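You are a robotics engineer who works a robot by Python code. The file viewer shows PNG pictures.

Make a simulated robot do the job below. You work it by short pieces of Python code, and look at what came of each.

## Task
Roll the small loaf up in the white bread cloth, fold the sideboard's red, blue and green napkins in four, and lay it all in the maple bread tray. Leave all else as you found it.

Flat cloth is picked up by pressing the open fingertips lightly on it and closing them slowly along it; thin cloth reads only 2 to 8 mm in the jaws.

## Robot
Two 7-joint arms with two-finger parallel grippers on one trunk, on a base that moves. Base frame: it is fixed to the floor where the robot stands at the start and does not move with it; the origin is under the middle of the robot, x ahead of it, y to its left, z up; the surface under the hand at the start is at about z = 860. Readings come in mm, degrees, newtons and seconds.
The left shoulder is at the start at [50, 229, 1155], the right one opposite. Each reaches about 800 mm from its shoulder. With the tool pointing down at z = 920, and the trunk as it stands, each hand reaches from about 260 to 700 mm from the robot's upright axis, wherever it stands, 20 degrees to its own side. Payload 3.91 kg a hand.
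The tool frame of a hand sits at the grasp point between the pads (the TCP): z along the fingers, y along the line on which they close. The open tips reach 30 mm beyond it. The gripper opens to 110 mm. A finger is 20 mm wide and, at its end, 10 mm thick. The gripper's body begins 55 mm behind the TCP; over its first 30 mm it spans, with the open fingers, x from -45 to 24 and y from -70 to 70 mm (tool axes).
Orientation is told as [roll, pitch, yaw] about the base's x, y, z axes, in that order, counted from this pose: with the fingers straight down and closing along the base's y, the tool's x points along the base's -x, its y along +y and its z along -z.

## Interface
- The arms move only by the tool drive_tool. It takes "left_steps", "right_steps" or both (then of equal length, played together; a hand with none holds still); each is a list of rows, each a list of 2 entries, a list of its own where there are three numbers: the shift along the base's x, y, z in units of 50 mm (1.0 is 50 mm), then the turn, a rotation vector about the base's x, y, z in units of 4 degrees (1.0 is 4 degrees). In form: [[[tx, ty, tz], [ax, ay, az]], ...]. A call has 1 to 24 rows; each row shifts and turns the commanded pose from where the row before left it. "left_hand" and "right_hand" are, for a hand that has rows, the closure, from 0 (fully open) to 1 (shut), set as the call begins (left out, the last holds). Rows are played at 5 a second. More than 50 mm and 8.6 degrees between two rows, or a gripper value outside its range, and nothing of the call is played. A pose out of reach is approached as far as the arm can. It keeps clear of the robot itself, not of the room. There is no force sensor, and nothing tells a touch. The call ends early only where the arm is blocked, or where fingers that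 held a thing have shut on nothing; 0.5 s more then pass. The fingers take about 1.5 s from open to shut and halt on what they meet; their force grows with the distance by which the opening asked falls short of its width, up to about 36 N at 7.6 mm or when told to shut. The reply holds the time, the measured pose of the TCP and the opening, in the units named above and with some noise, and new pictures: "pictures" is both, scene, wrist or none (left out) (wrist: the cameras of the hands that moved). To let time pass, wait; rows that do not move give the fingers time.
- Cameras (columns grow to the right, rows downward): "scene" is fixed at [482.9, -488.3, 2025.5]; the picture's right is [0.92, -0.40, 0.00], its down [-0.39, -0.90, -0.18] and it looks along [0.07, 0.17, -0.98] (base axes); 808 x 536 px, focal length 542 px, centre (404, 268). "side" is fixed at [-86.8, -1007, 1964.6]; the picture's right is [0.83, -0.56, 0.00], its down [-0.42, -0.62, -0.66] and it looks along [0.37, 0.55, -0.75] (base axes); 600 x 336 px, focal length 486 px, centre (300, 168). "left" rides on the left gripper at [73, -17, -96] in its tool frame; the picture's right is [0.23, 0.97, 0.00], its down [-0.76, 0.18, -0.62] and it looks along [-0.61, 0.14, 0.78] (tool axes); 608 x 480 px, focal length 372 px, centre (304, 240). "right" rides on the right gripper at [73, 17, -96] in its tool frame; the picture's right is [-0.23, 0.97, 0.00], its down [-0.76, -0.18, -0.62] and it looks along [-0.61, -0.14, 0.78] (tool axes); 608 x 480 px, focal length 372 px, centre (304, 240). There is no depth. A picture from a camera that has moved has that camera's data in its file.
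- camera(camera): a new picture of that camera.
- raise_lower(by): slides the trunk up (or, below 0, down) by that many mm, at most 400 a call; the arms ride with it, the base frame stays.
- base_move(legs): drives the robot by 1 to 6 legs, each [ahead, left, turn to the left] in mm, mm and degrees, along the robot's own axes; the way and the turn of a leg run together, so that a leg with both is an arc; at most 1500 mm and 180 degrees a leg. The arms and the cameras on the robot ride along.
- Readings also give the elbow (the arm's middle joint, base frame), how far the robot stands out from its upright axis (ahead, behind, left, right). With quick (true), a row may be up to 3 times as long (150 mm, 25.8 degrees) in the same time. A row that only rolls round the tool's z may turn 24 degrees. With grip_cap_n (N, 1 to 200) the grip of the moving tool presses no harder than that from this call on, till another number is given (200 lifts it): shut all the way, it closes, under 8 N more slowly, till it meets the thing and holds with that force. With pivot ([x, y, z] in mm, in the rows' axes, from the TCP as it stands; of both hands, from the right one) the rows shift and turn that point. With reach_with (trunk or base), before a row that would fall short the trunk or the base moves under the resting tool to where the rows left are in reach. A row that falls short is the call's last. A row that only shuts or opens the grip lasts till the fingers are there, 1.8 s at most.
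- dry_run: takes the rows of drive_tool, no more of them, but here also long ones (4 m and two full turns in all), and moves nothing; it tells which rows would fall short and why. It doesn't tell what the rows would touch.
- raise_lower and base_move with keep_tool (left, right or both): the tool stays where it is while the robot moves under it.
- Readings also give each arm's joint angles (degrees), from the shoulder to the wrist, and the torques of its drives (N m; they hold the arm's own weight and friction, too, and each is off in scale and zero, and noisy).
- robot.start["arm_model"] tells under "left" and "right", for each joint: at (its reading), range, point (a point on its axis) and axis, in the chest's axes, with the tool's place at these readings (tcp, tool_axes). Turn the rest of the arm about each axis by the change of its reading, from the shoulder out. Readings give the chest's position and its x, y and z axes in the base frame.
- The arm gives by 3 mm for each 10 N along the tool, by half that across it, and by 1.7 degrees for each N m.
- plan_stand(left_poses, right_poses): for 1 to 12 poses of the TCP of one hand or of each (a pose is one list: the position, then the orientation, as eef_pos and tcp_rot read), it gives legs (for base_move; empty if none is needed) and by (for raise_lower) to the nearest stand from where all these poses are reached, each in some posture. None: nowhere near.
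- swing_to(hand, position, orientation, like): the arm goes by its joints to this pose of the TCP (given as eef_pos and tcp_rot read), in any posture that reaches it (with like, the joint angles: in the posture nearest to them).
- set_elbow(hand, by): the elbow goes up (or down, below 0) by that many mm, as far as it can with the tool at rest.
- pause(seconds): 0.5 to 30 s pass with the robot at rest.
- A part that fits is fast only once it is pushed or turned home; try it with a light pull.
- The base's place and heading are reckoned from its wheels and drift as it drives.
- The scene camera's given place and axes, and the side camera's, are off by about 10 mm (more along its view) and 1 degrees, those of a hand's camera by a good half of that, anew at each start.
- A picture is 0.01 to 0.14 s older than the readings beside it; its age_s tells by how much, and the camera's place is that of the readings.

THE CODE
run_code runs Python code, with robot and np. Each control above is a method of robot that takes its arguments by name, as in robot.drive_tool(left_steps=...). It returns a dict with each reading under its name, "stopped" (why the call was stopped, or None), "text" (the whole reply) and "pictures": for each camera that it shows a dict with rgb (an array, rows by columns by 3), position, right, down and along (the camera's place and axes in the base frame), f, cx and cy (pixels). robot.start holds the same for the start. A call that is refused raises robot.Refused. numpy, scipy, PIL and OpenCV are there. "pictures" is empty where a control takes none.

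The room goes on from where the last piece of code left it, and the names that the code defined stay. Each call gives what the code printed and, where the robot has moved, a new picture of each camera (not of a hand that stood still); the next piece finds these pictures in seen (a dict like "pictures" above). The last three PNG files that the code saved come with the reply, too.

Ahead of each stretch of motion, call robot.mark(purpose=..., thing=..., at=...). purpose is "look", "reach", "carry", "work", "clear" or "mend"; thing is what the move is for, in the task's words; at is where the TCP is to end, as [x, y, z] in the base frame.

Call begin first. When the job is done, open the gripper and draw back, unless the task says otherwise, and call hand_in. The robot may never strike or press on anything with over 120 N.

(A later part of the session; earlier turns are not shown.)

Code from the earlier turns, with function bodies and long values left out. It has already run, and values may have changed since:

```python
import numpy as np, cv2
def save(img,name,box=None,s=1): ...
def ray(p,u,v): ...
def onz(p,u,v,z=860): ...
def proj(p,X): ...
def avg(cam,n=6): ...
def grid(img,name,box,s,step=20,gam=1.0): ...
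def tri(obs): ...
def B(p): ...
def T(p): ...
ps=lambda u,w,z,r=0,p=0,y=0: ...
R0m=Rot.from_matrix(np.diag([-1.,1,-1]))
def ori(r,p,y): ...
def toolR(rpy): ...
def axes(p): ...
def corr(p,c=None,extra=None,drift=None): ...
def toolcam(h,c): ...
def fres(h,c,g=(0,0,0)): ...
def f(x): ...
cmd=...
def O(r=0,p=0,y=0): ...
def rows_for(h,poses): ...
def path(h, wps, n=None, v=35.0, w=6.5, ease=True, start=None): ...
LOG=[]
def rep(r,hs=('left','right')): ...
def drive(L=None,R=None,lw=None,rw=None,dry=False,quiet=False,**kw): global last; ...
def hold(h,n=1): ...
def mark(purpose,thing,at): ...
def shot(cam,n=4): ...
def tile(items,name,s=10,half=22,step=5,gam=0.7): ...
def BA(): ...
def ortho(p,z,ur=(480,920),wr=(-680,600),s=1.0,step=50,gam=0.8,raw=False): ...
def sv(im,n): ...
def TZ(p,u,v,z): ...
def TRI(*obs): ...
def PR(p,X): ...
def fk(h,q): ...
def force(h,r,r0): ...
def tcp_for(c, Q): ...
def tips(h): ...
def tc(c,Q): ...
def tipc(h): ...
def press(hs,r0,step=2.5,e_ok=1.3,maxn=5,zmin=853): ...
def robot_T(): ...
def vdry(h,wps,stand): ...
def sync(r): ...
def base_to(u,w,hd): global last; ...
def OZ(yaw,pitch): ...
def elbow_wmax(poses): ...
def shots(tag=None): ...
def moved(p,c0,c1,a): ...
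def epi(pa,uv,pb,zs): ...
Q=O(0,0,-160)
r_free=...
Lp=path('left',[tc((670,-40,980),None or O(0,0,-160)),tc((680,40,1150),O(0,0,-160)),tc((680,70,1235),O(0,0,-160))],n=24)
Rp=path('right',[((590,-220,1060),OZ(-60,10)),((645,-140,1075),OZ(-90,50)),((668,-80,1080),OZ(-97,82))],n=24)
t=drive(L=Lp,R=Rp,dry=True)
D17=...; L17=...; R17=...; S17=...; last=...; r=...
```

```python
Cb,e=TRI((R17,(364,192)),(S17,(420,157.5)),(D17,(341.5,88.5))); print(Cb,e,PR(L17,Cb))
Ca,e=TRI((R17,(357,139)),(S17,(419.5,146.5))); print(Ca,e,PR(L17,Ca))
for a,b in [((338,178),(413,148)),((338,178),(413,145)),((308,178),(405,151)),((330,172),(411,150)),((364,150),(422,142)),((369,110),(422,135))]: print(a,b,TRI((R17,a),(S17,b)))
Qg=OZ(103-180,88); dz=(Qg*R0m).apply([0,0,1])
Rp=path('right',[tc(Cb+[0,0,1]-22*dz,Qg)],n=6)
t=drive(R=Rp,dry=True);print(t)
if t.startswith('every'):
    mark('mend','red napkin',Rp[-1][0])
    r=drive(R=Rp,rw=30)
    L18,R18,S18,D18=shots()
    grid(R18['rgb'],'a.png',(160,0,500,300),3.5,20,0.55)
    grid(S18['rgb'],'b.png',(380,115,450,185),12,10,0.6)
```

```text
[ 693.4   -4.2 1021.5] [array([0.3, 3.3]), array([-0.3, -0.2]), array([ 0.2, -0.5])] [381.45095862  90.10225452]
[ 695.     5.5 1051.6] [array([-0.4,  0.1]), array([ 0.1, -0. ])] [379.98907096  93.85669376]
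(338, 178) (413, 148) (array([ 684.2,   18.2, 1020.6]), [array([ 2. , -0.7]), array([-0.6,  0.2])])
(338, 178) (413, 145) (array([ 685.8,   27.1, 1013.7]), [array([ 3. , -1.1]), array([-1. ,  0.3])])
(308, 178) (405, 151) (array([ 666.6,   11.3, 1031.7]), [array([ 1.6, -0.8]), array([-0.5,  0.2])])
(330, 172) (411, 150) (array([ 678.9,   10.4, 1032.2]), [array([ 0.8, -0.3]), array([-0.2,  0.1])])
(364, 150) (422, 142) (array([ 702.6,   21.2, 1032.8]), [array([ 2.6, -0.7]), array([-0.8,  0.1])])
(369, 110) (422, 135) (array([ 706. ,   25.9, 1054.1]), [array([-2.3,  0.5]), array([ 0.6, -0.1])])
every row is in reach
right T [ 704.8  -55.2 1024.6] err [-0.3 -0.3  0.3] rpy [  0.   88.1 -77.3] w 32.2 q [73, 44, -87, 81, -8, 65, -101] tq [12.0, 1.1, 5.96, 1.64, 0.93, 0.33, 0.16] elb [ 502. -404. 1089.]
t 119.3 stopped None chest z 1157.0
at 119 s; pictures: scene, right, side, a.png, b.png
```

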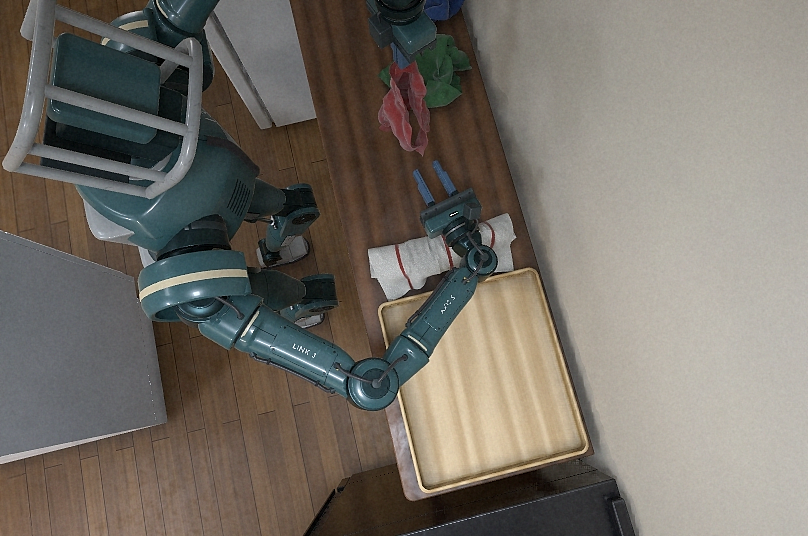

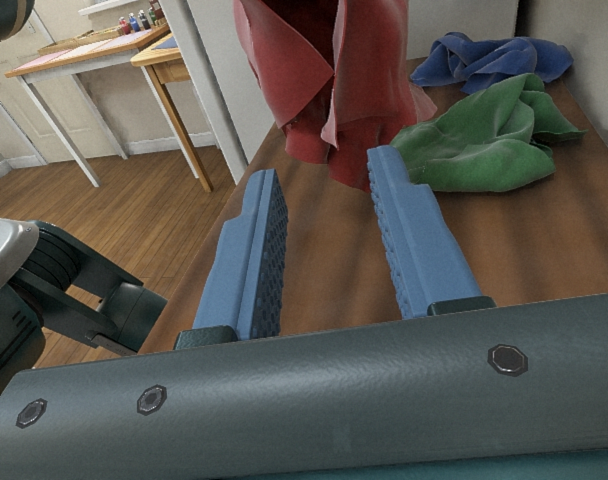

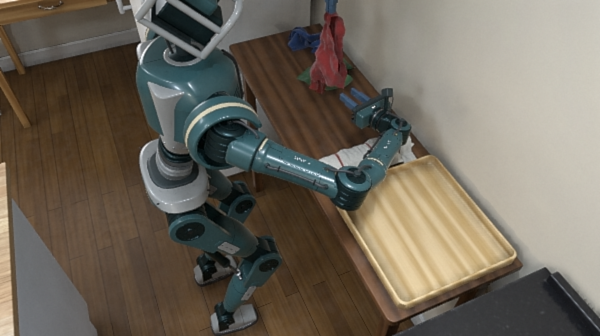

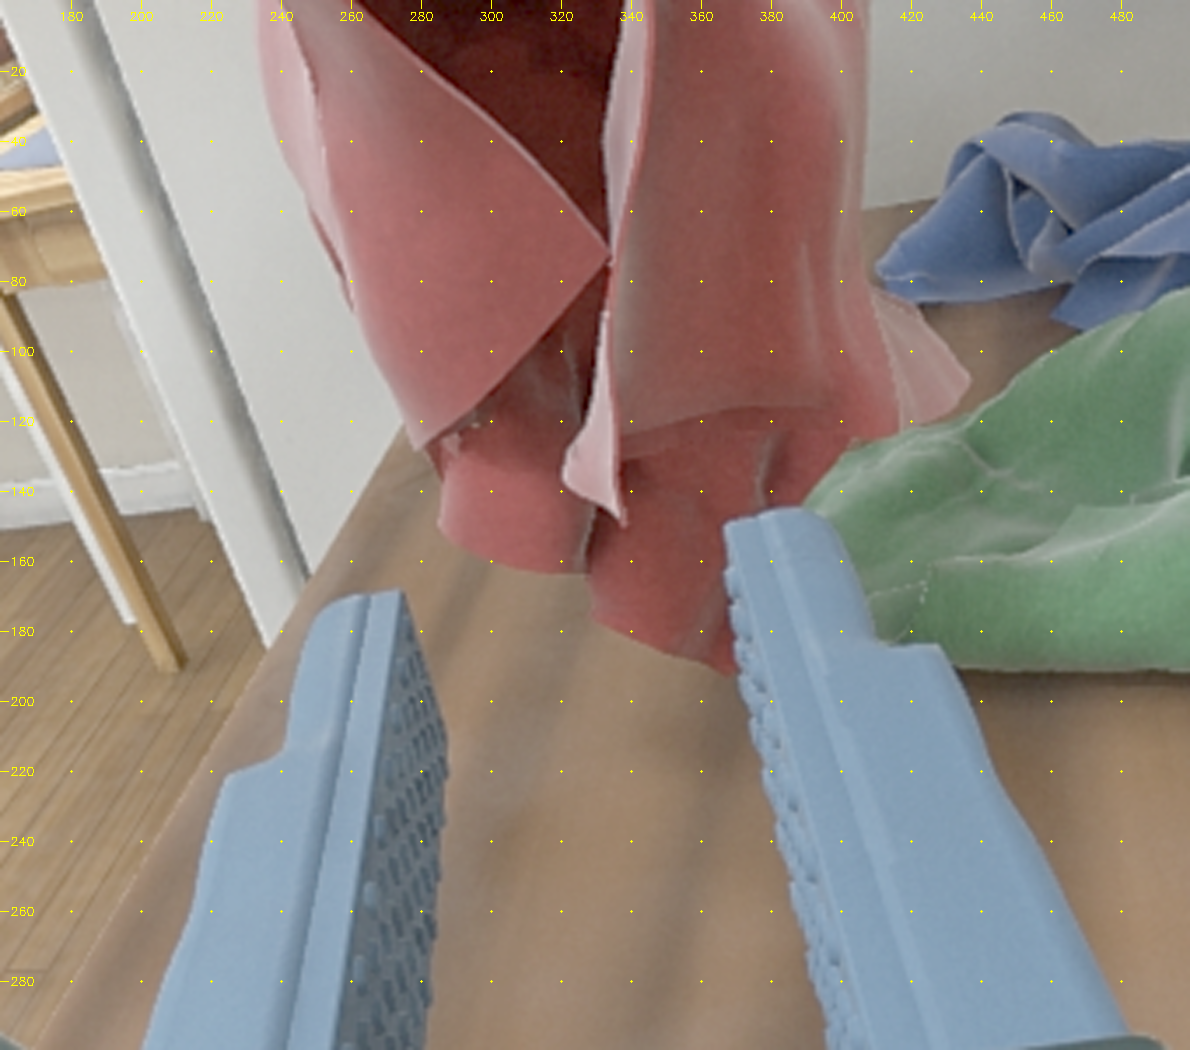

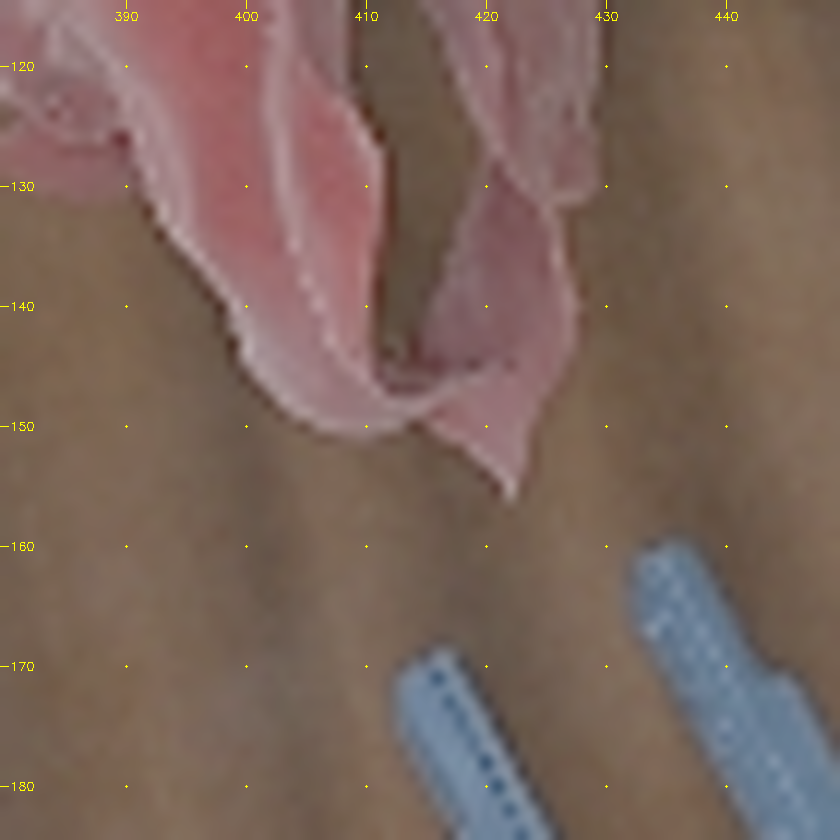

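```python
Cb,e=TRI((R18,(338,150)),(S18,(422,156.5))); print(Cb,e)
print(TRI((R18,(321,137)),(S18,(414.5,148))),TRI((R18,(334,73)),(S18,(422,144.5))),TRI((R18,(279,127)),(S18,(405,149))),TRI((R18,(370,116)),(S18,(421,128))))
for c in [(10,21,30),(10,-21,30)]:
    X=cmd['right'][0]+(cmd['right'][1]*R0m).apply(c); print(X.round(),PR(S18,X))
tgt=Cb+28*dz+[-1,0,3]
mark('mend','red napkin',tc(tgt,Qg)[0])
r=drive(R=path('right',[tc(tgt,Qg)],n=5))
R19=shot('right',2); grid(R19['rgb'],'a.png',(160,0,500,300),3.5,20,0.55)
```

```text
[ 698.8   -3.5 1022.1] [array([-1.4,  0.7]), array([ 0.3, -0.2])]
(array([ 688. ,   18. , 1018.6]), [array([ 1.3, -0.8]), array([-0.3,  0.2])]) (array([ 700.5,    9.4, 1048.7]), [array([ 0.8, -0.4]), array([-0.1,  0.1])]) (array([ 668.8,   17.6, 1026. ]), [array([ 0.7, -0.5]), array([-0.1,  0.2])]) (array([ 709. ,   59.3, 1008.7]), [array([ 6.8, -3.2]), array([-1.7,  1. ])])
[ 719.  -21. 1033.] [434.54799335 159.82059225]
[ 678.  -30. 1033.] [415.24805246 169.13258126]
right T [ 697.8   -4.9 1025.3] err [-0.5  0.5  0.1] rpy [ -3.5  88.1 -80.6] w 29.0 q [74, 39, -88, 83, -8, 58, -100] tq [12.28, 1.08, 6.21, 2.09, 0.82, 0.15, 0.2] elb [ 517. -384. 1087.]
t 120.7 stopped None chest z 1157.1
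at 121 s; pictures: scene, right, side, a.png
```

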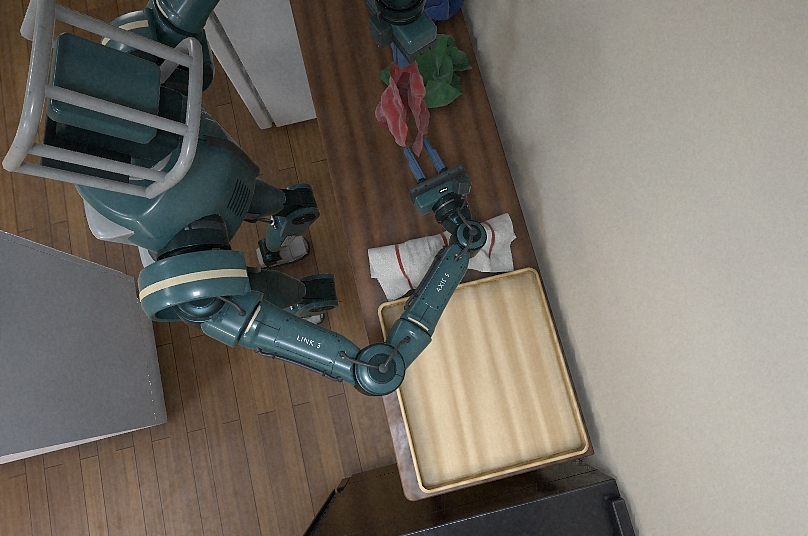

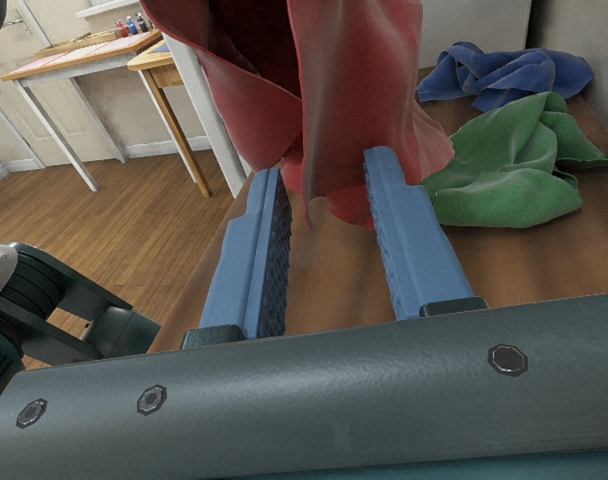

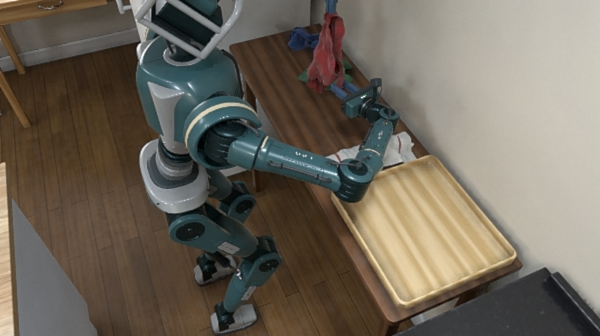

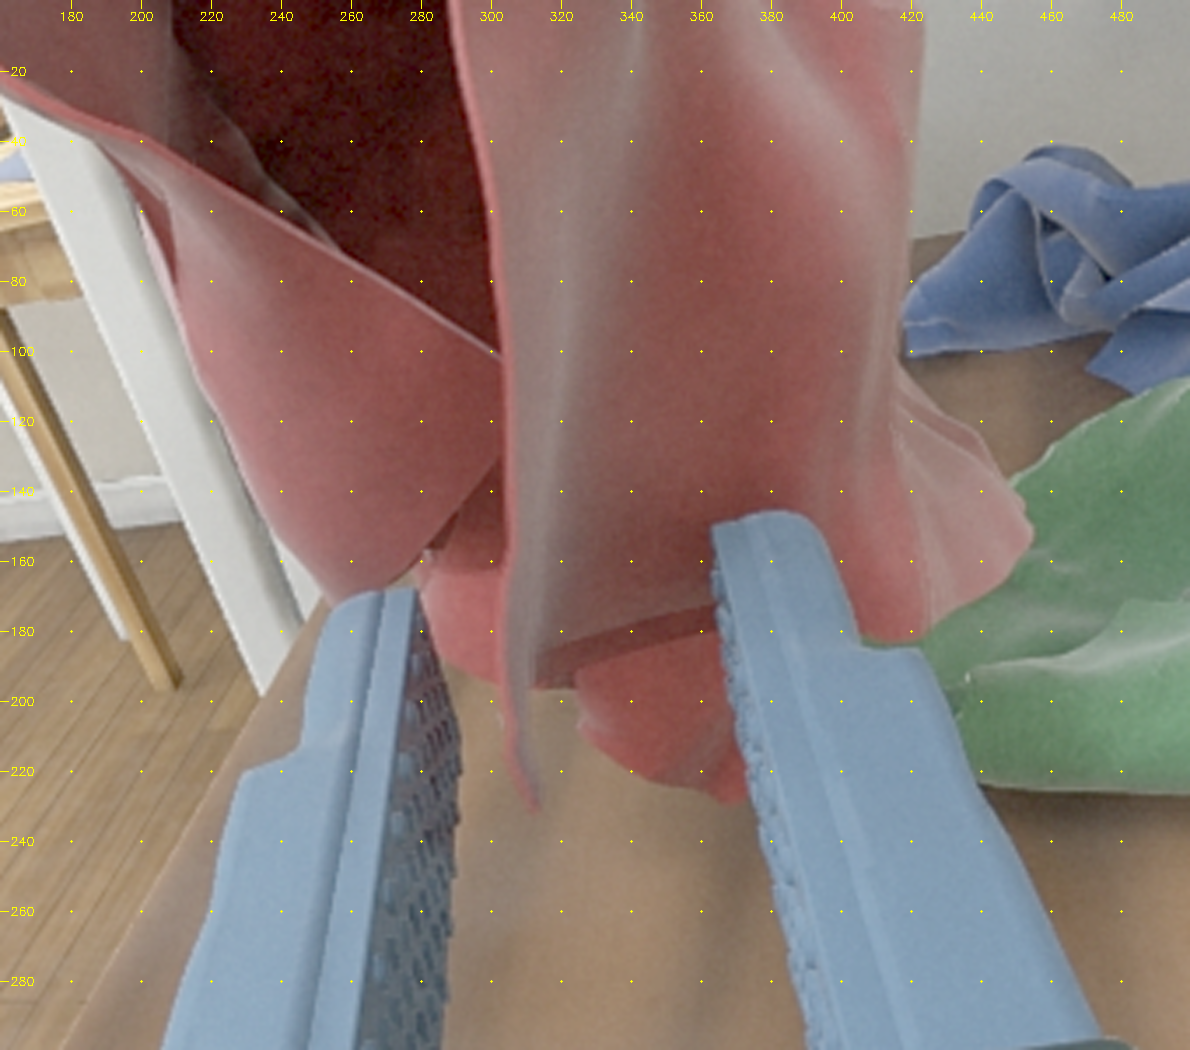

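```python
def intool(h,X): return (cmd[h][1]*R0m).inv().apply(np.array(X)-cmd[h][0]).round(1)
S19=shot('scene'); R19=shot('right',2)
grid(S19['rgb'],'b.png',(380,115,450,185),12,10,0.6)
def onplane_tool(h,p,uv,y=0):
    o,d=ray(corr(p),uv[0]+.5,uv[1]+.5); M=(cmd[h][1]*R0m).inv(); o=M.apply(T(o)-cmd[h][0]); d=M.apply(T(d)); return (o+d*(y-o[1])/d[1]).round(1)
for uv in [(313,231),(304,160),(304,103)]: print(uv,[onplane_tool('right',R19,uv,y) for y in (-6,-4,-2)])
for b in [(418,154),(419,153),(417,155)]:
    X,e=TRI((R19,(313,231)),(S19,b)); print(X,e,intool('right',X))
```

```text
(313, 231) [array([-4.2, -6. ,  5.3]), array([ 6.2, -4. , -8.5]), array([ 16.5,  -2. , -22.3])]
(304, 160) [array([ 9.6, -6. , 28.5]), array([18. , -4. , 11.3]), array([26.3, -2. , -5.9])]
(304, 103) [array([11.1, -6. , 83. ]), array([19.3, -4. , 57.9]), array([27.4, -2. , 32.8])]
[ 690.9    3.6 1017.6] [array([ 4.2, -3.4]), array([-0.6,  0.8])] [-7.2 -5.1 10.7]
[ 692.2    3.9 1018.5] [array([ 7.3, -6. ]), array([-1. ,  1.3])] [-6.3 -3.8 10.7]
[ 689.7    3.4 1016.8] [array([ 1.1, -0.9]), array([-0.1,  0.2])] [-8.  -6.3 10.8]
at 121 s; pictures: b.png
```

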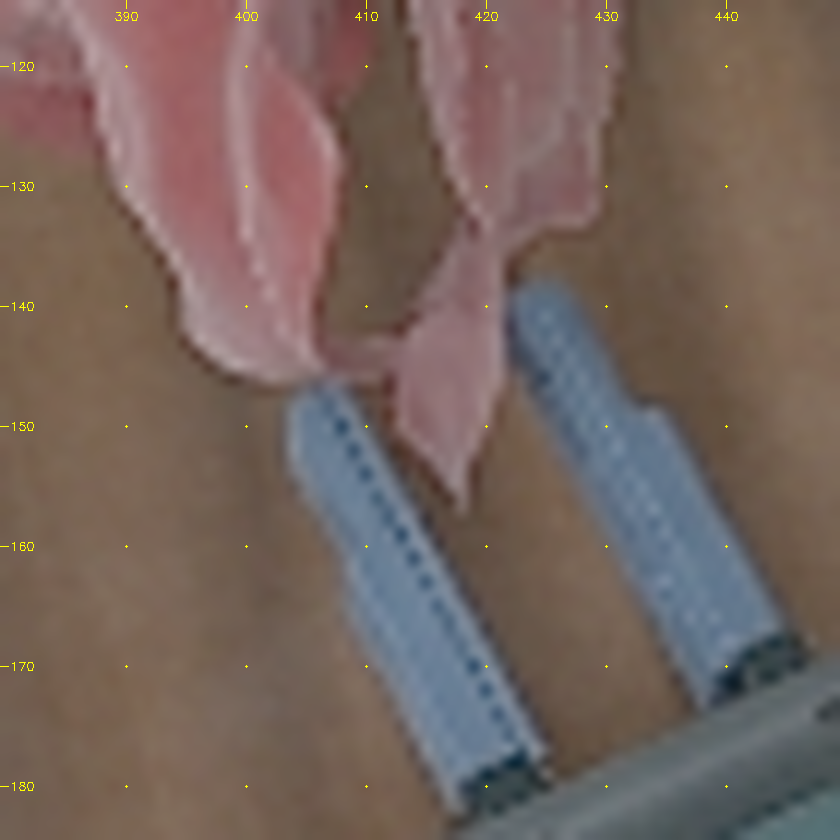

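```python
mark('mend','red napkin',cmd['right'][0])
r=drive(R=[(cmd['right'][0]+2*dz+[-2,0,0],Qg)]*4,rw=0,grip_cap_n=10)
R19=shot('right',2); grid(R19['rgb'],'a.png',(160,0,500,300),3.5,20,0.55)
```

```text
right T [ 695.7   -3.5 1025.1] err [-0.1 -0.  -0. ] rpy [ -3.5  88.2 -80.6] w 14.2 q [74, 39, -88, 84, -8, 58, -100] tq [12.38, 0.74, 6.03, 2.19, 0.86, 0.18, 0.19] elb [ 517. -385. 1087.]
t 122.5 stopped None chest z 1157.1
at 122 s; pictures: scene, right, side, a.png
```

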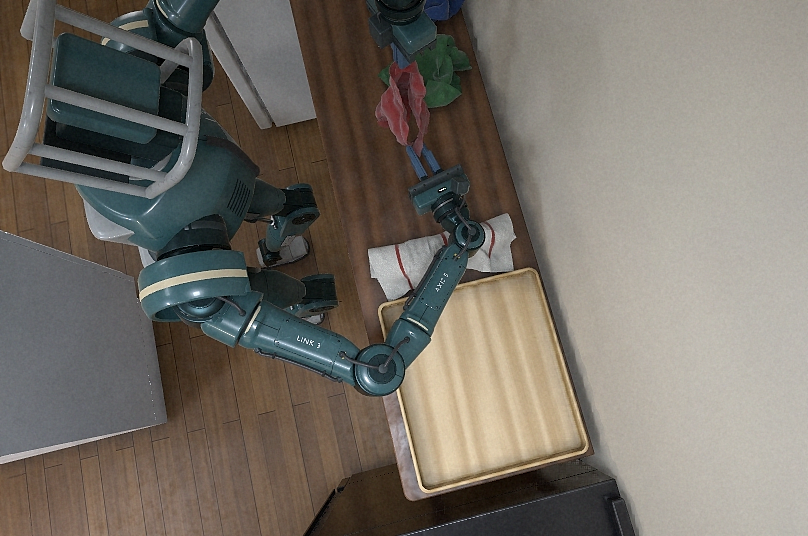

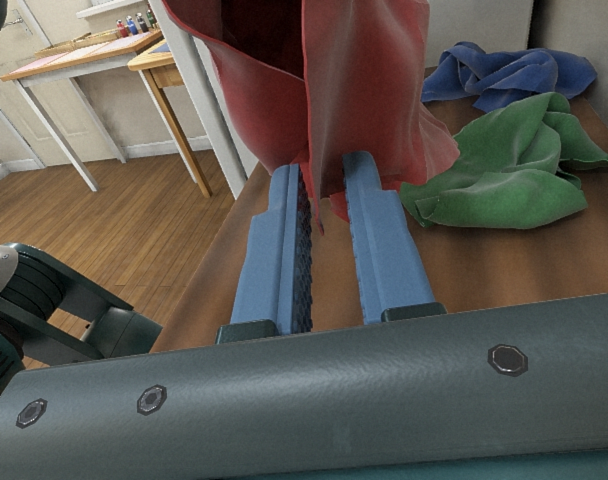

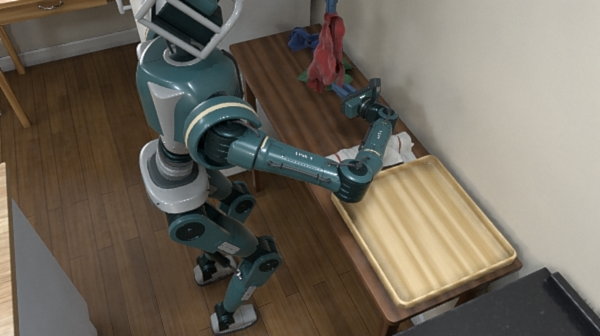

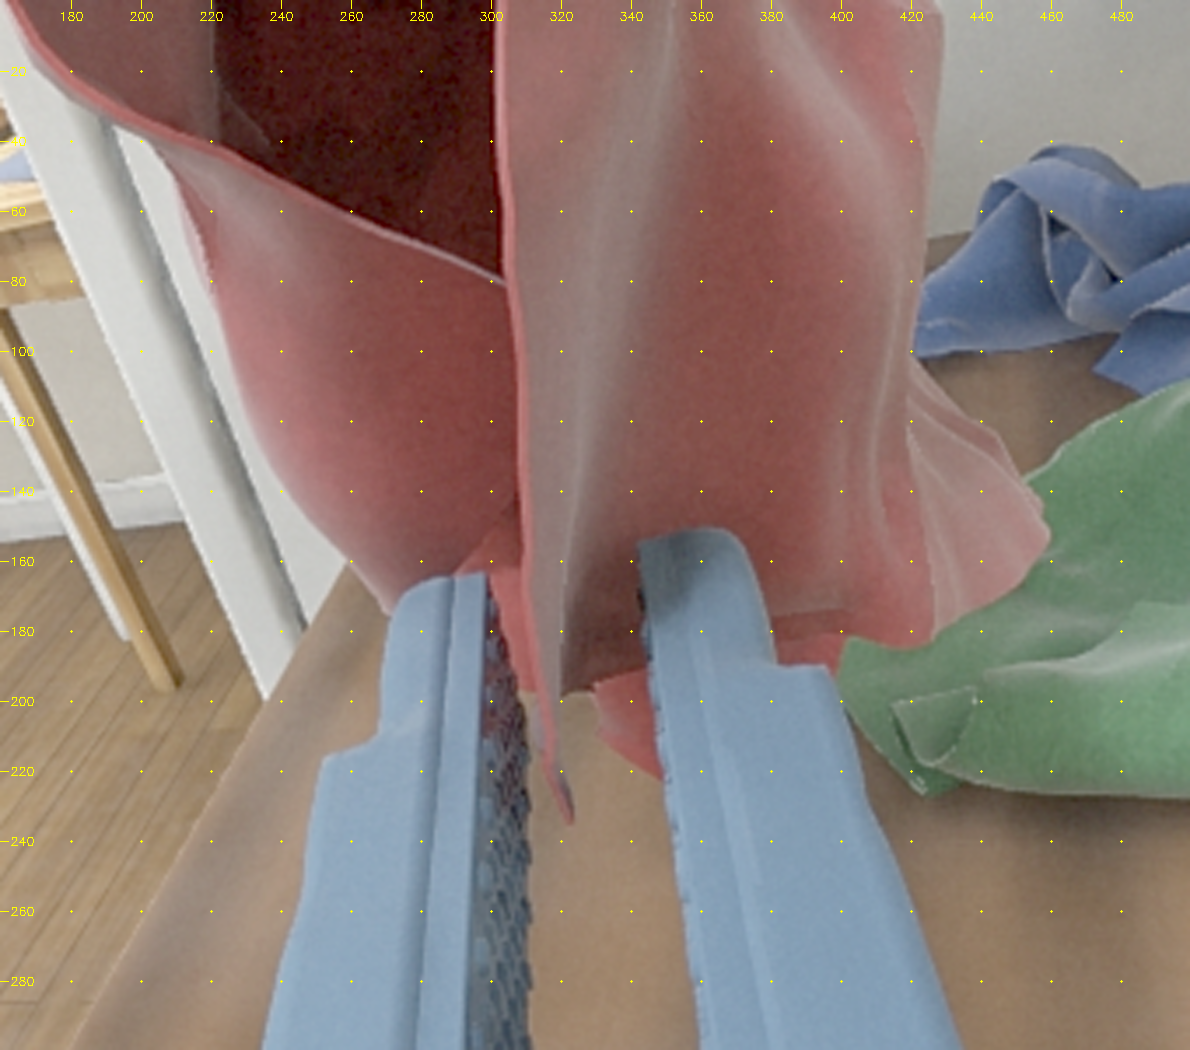

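```python
r=drive(R=hold('right',1),rw=0,grip_cap_n=20)
print(r['left_gripper_width'])
```

```text
right T [ 695.7   -3.5 1025.1] err [-0.1  0.  -0. ] rpy [ -3.6  88.2 -80.8] w 1.7 q [74, 39, -88, 84, -8, 58, -100] tq [12.66, 0.82, 6.14, 1.88, 0.88, 0.22, 0.19] elb [ 517. -385. 1087.]
t 123.2 stopped None chest z 1157.1
2.2
at 123 s; pictures: scene, right, side
```

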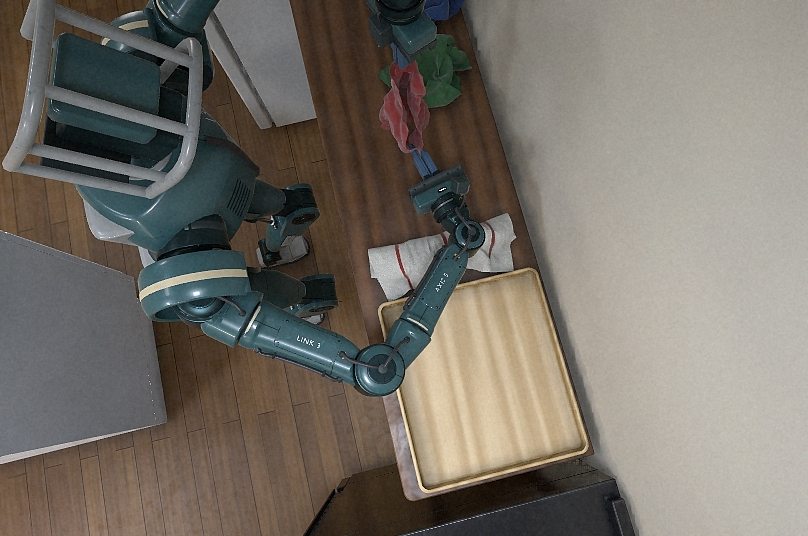

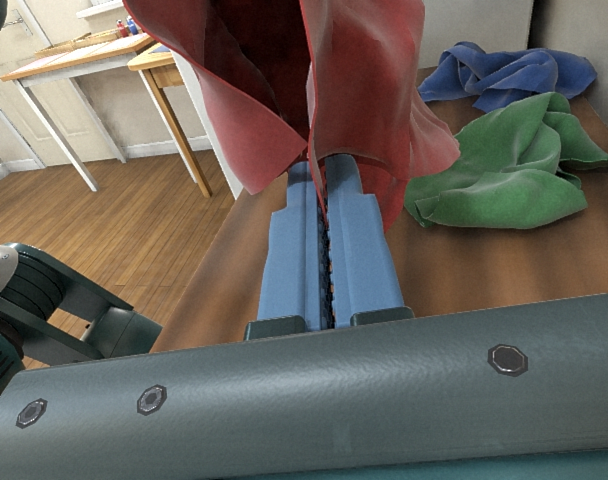

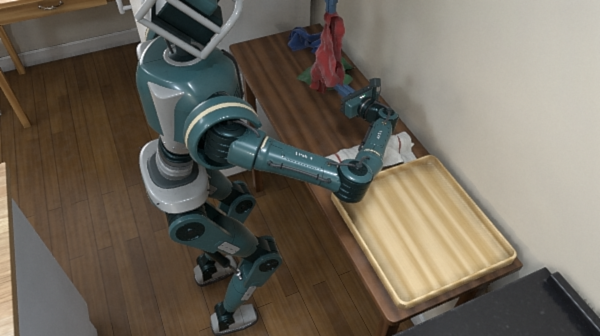

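```python
Lp=path('left',[tc((672,105,1200),O(0,0,-180)),tc((660,125,1150),O(0,0,-208))],n=18)
Rp=path('right',[tc((680,-50,1065),OZ(-84,55)),tc((660,-88,1150),OZ(-90,12))],n=18)
print([round(float(np.linalg.norm((a[0]+(a[1]*R0m).apply([0,0,30]))-(b[0]+(b[1]*R0m).apply([0,0,30]))))) for a,b in zip(Lp,Rp)])
t=drive(L=Lp,R=Rp,dry=True);print(t)
if t.startswith('every'):
    mark('work','red napkin',Rp[-1][0])
    r=drive(L=Lp,R=Rp)
    L20,R20,S20,D20=shots()
    tile([(S20,(400,140)),(D20,(335,90))],'c.png',s=5,half=75,step=10,gam=0.6)
```

```text
[213, 210, 208, 207, 207, 207, 207, 206, 204, 203, 203, 204, 205, 206, 208, 210, 211, 213]
every row is in reach
left T [ 660.3  124.9 1180.2] err [ 0.3 -0.1  0.2] rpy [ 1.000e-01 -2.000e-01  1.521e+02] w 2.2 q [118, 28, -89, 90, 116, -104, -142] tq [12.26, -1.71, 6.93, -2.71, 0.05, -0.06, 0.03] elb [ 525.  381. 1291.]
right T [ 659.9  -93.3 1179.8] err [-0.1  0.9  0.5] rpy [ -0.1  12.1 -90. ] w 1.9 q [136, 34, -114, 94, -46, 82, -38] tq [9.76, -1.59, 5.01, -3.0, 0.21, -0.26, 0.25] elb [ 467. -362. 1343.]
t 128.5 stopped None chest z 1156.9
at 128 s; pictures: scene, right, left, side
```

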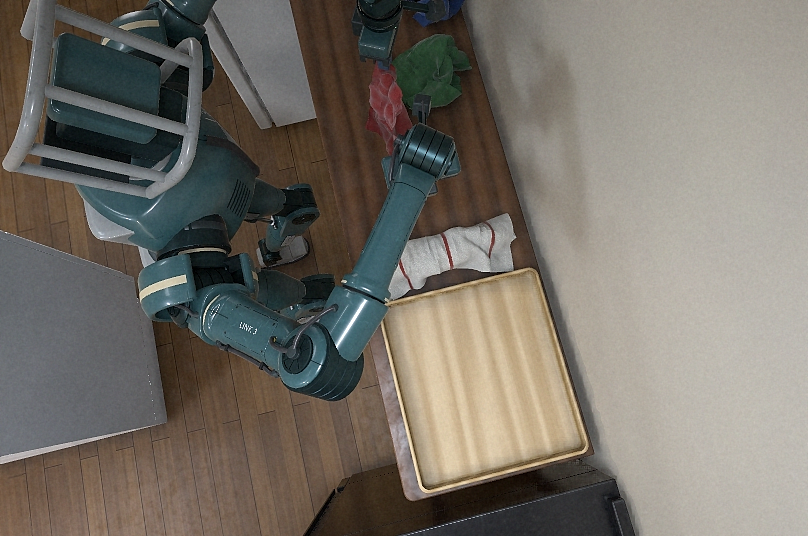

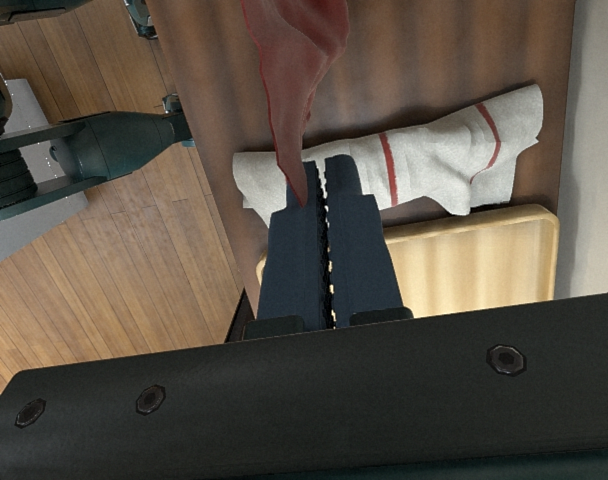

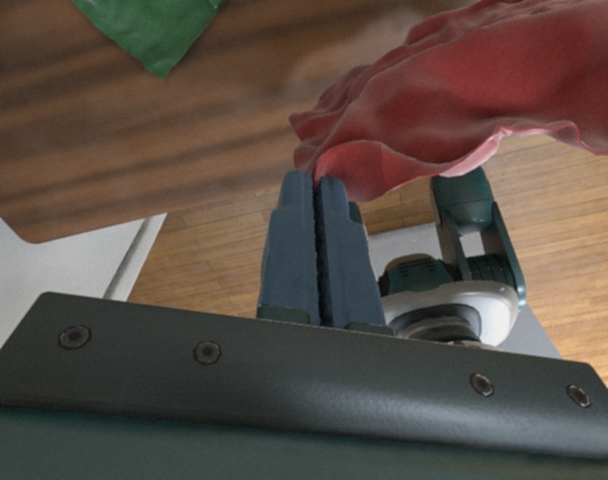

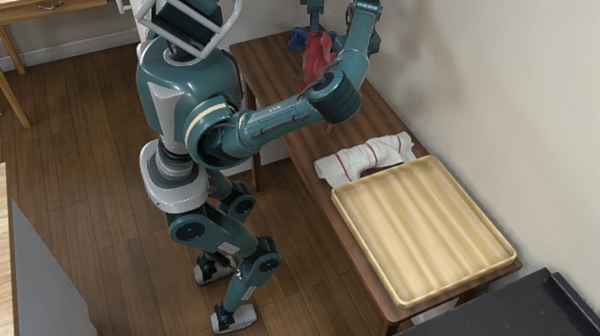

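```python
grid(R20['rgb'],'a.png',(220,0,400,260),5,20,0.5)
grid(L20['rgb'],'b.png',(260,0,608,240),4,20,0.55)
tile([(S20,(400,130)),(D20,(330,70))],'c.png',s=5,half=75,step=10,gam=0.6)
print(force('right',last,LOG[-1]))
```

```text
[-0. -0. -0.]
at 128 s; pictures: a.png, b.png
```

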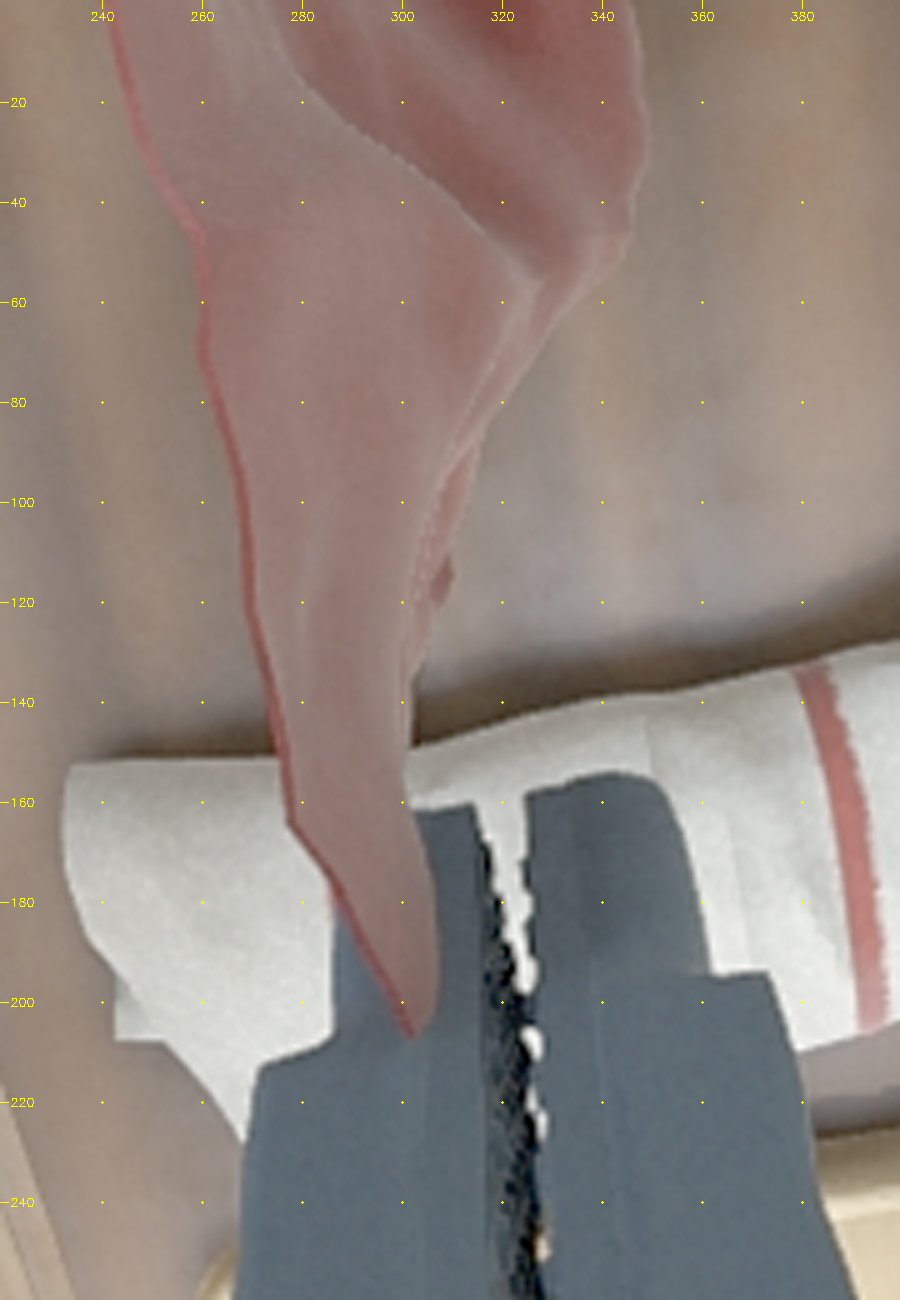

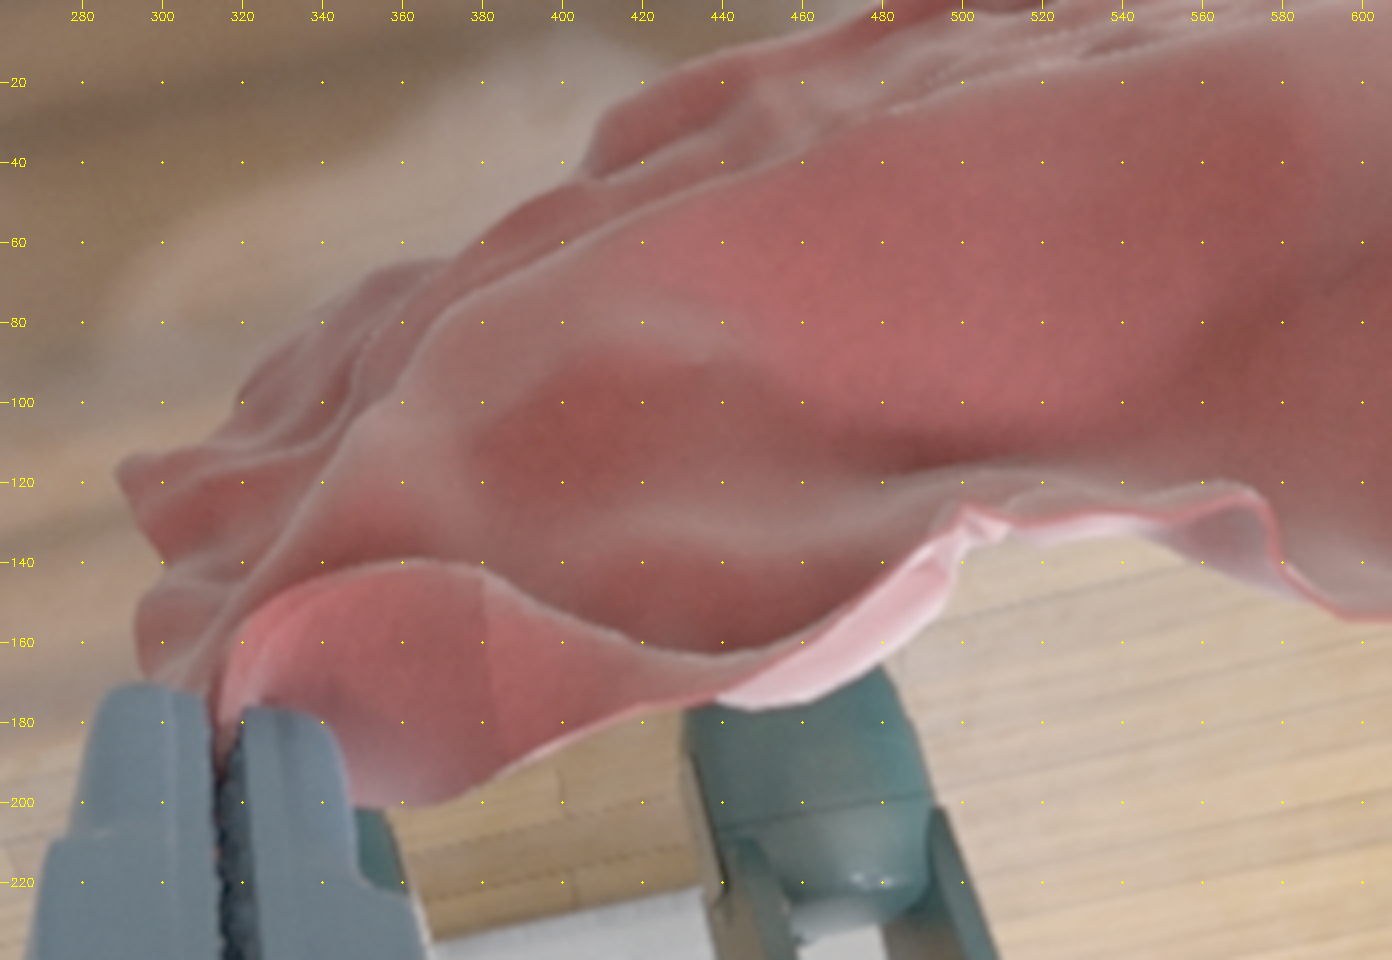

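```python
r_a=last
Lp=path('left',[tc((805,130,1125),O(0,0,-208))],n=9)
Rp=path('right',[tc((805,-95,1140),OZ(-90,8))],n=9)
t=drive(L=Lp,R=Rp,dry=True);print(t)
if t.startswith('every'):
    mark('work','red napkin',Rp[-1][0])
    r=drive(L=Lp,R=Rp)
    L21,R21,S21,D21=shots()
    grid(S21['rgb'],'a.png',(400,30,520,210),6,10,0.6)
    grid(D21['rgb'],'b.png',(320,0,430,140),7,10,0.6)
```

```text
every row is in reach
left T [ 804.6  129.  1155. ] err [-0.4 -1.   0. ] rpy [1.00e-01 0.00e+00 1.52e+02] w 2.2 q [111, 10, -94, 46, 106, -104, -171] tq [15.95, -0.16, 5.59, -1.64, 0.07, 0.03, 0.04] elb [ 563.  289. 1268.]
right T [ 804.7  -98.1 1169.9] err [-0.3  1.1  0.2] rpy [ -0.1   8.1 -90. ] w 1.9 q [121, 13, -116, 48, -50, 94, -59] tq [14.89, 0.79, 3.39, -2.05, 0.17, -0.16, 0.24] elb [ 541. -259. 1306.]
t 130.8 stopped None chest z 1157.3
at 132 s; pictures: scene, right, left, side, a.png, b.png
```

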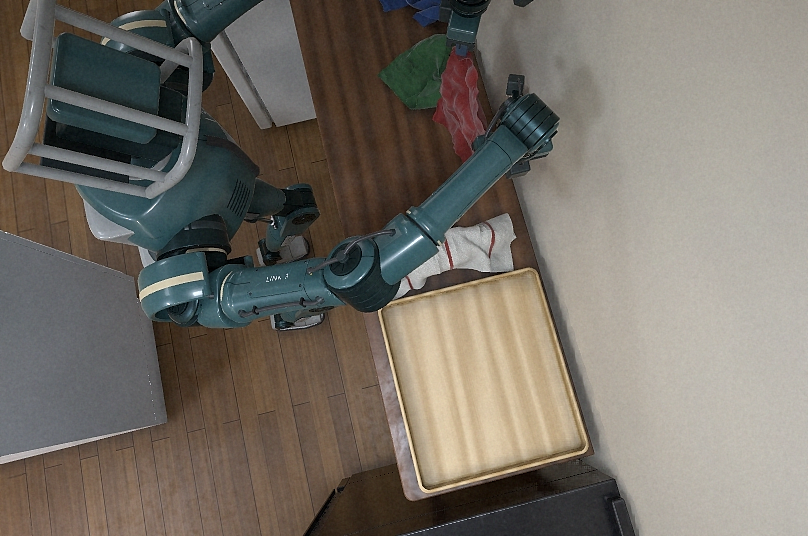

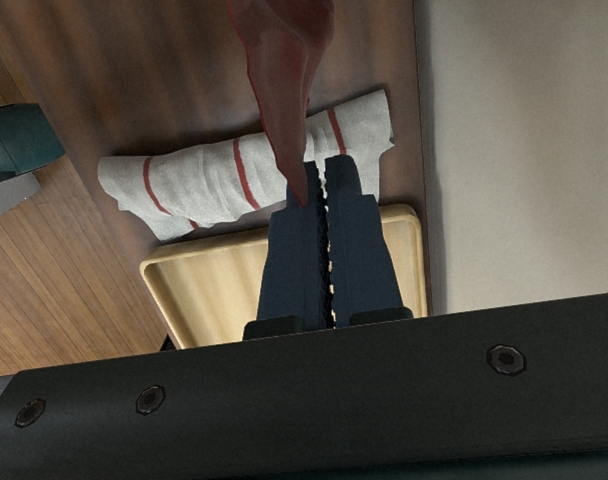

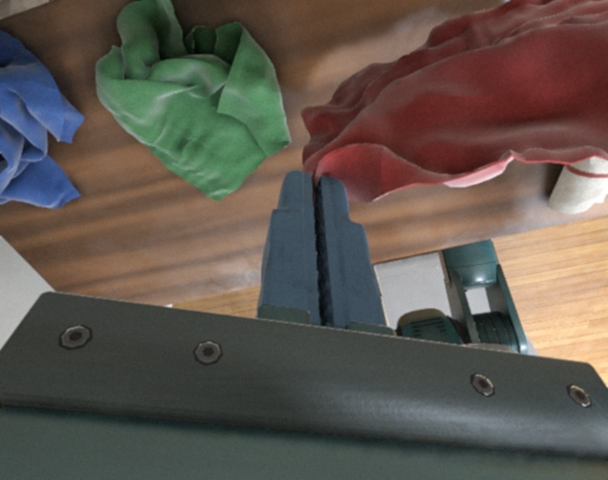

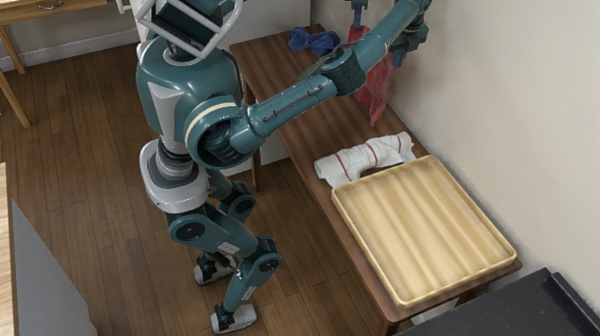

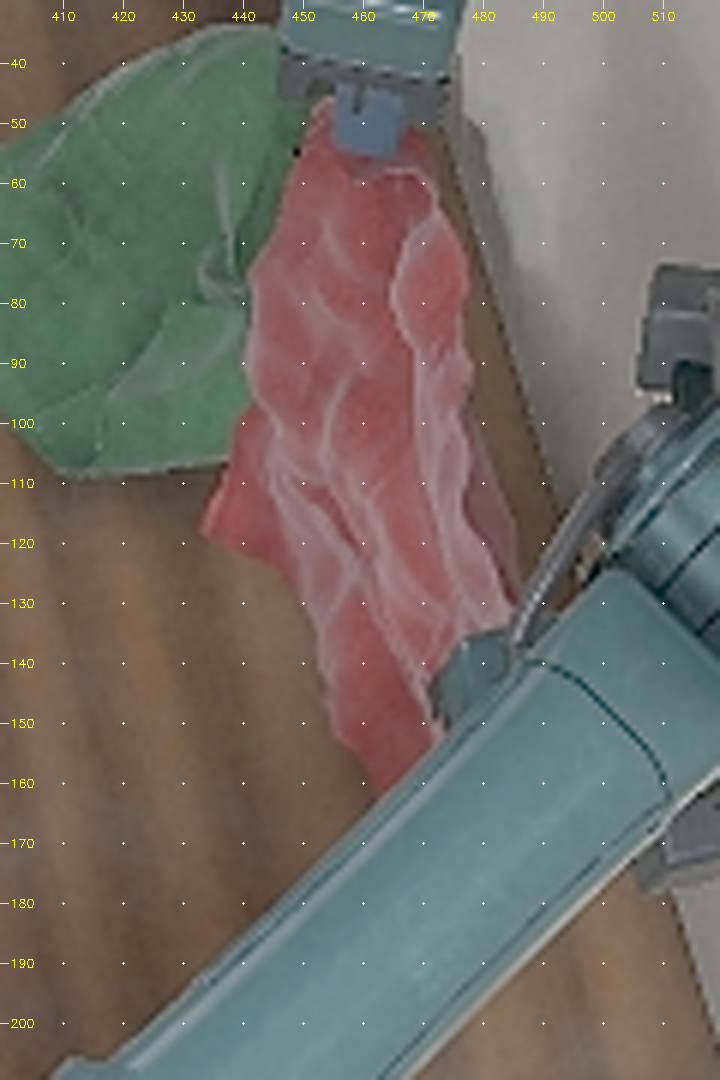

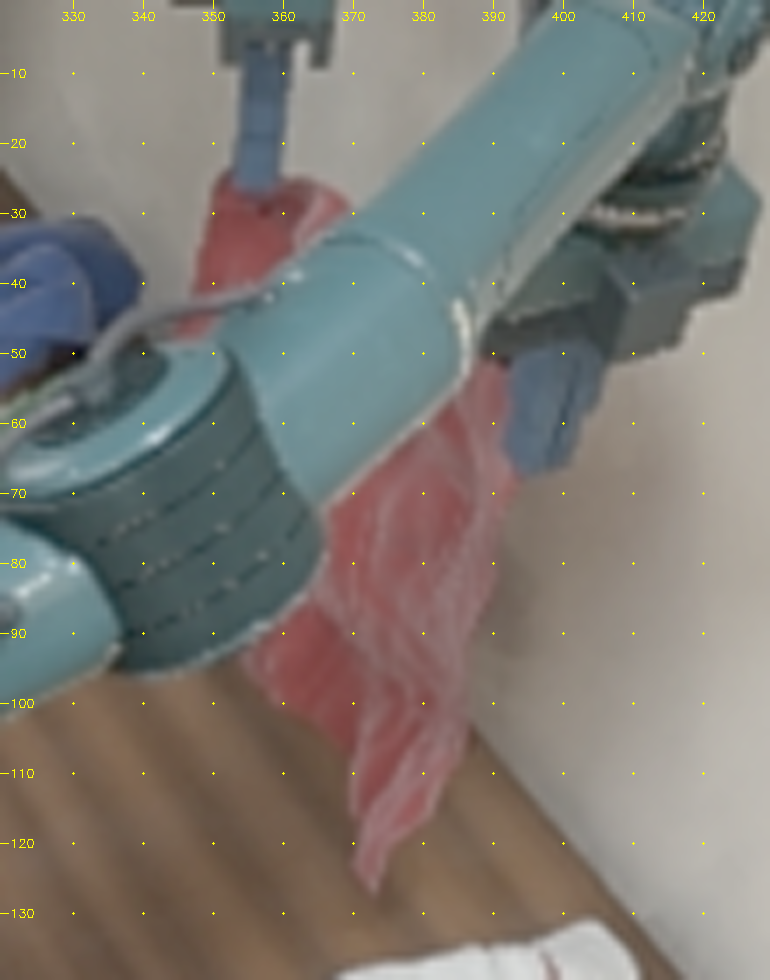

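```python
pts=[(792,1078),(735,990),(665,920),(600,884),(545,871)]
Lp=path('left',[tc((u,136,z-12*(1-i/4)-4),O(0,0,-208-2.5*i)) for i,(u,z) in enumerate(pts)],n=20)
Rp=path('right',[tc((u,-96,z),OZ(-90,8)) for i,(u,z) in enumerate(pts)],n=20)
t=drive(L=Lp,R=Rp,dry=True);print(t)
if t.startswith('every'):
    mark('work','red napkin',Rp[-1][0])
    r=drive(L=Lp,R=Rp)
    L22,R22,S22,D22=shots()
    sv(ortho(S22,868,(490,900),(-160,200),2.6,20,0.6),'a.png')
```

```text
every row is in reach
left T [545.1 135.6 897.4] err [ 0.1 -0.4  0.4] rpy [ 2.00e-01 -1.00e-01  1.42e+02] w 2.2 q [94, 37, -109, 128, 82, -75, -127] tq [10.1, -0.91, 6.69, 0.03, 0.06, -0.09, -0.01] elb [ 533.  426. 1167.]
right T [544.7 -99.1 900.7] err [-0.3  1.1 -0. ] rpy [ -0.1   7.8 -90.3] w 1.9 q [109, 40, -126, 131, -94, 55, -2] tq [9.68, -0.17, 4.25, 0.93, 0.13, -0.13, 0.2] elb [ 513. -390. 1227.]
t 136.9 stopped None chest z 1157.2
at 137 s; pictures: scene, right, left, side, a.png
```

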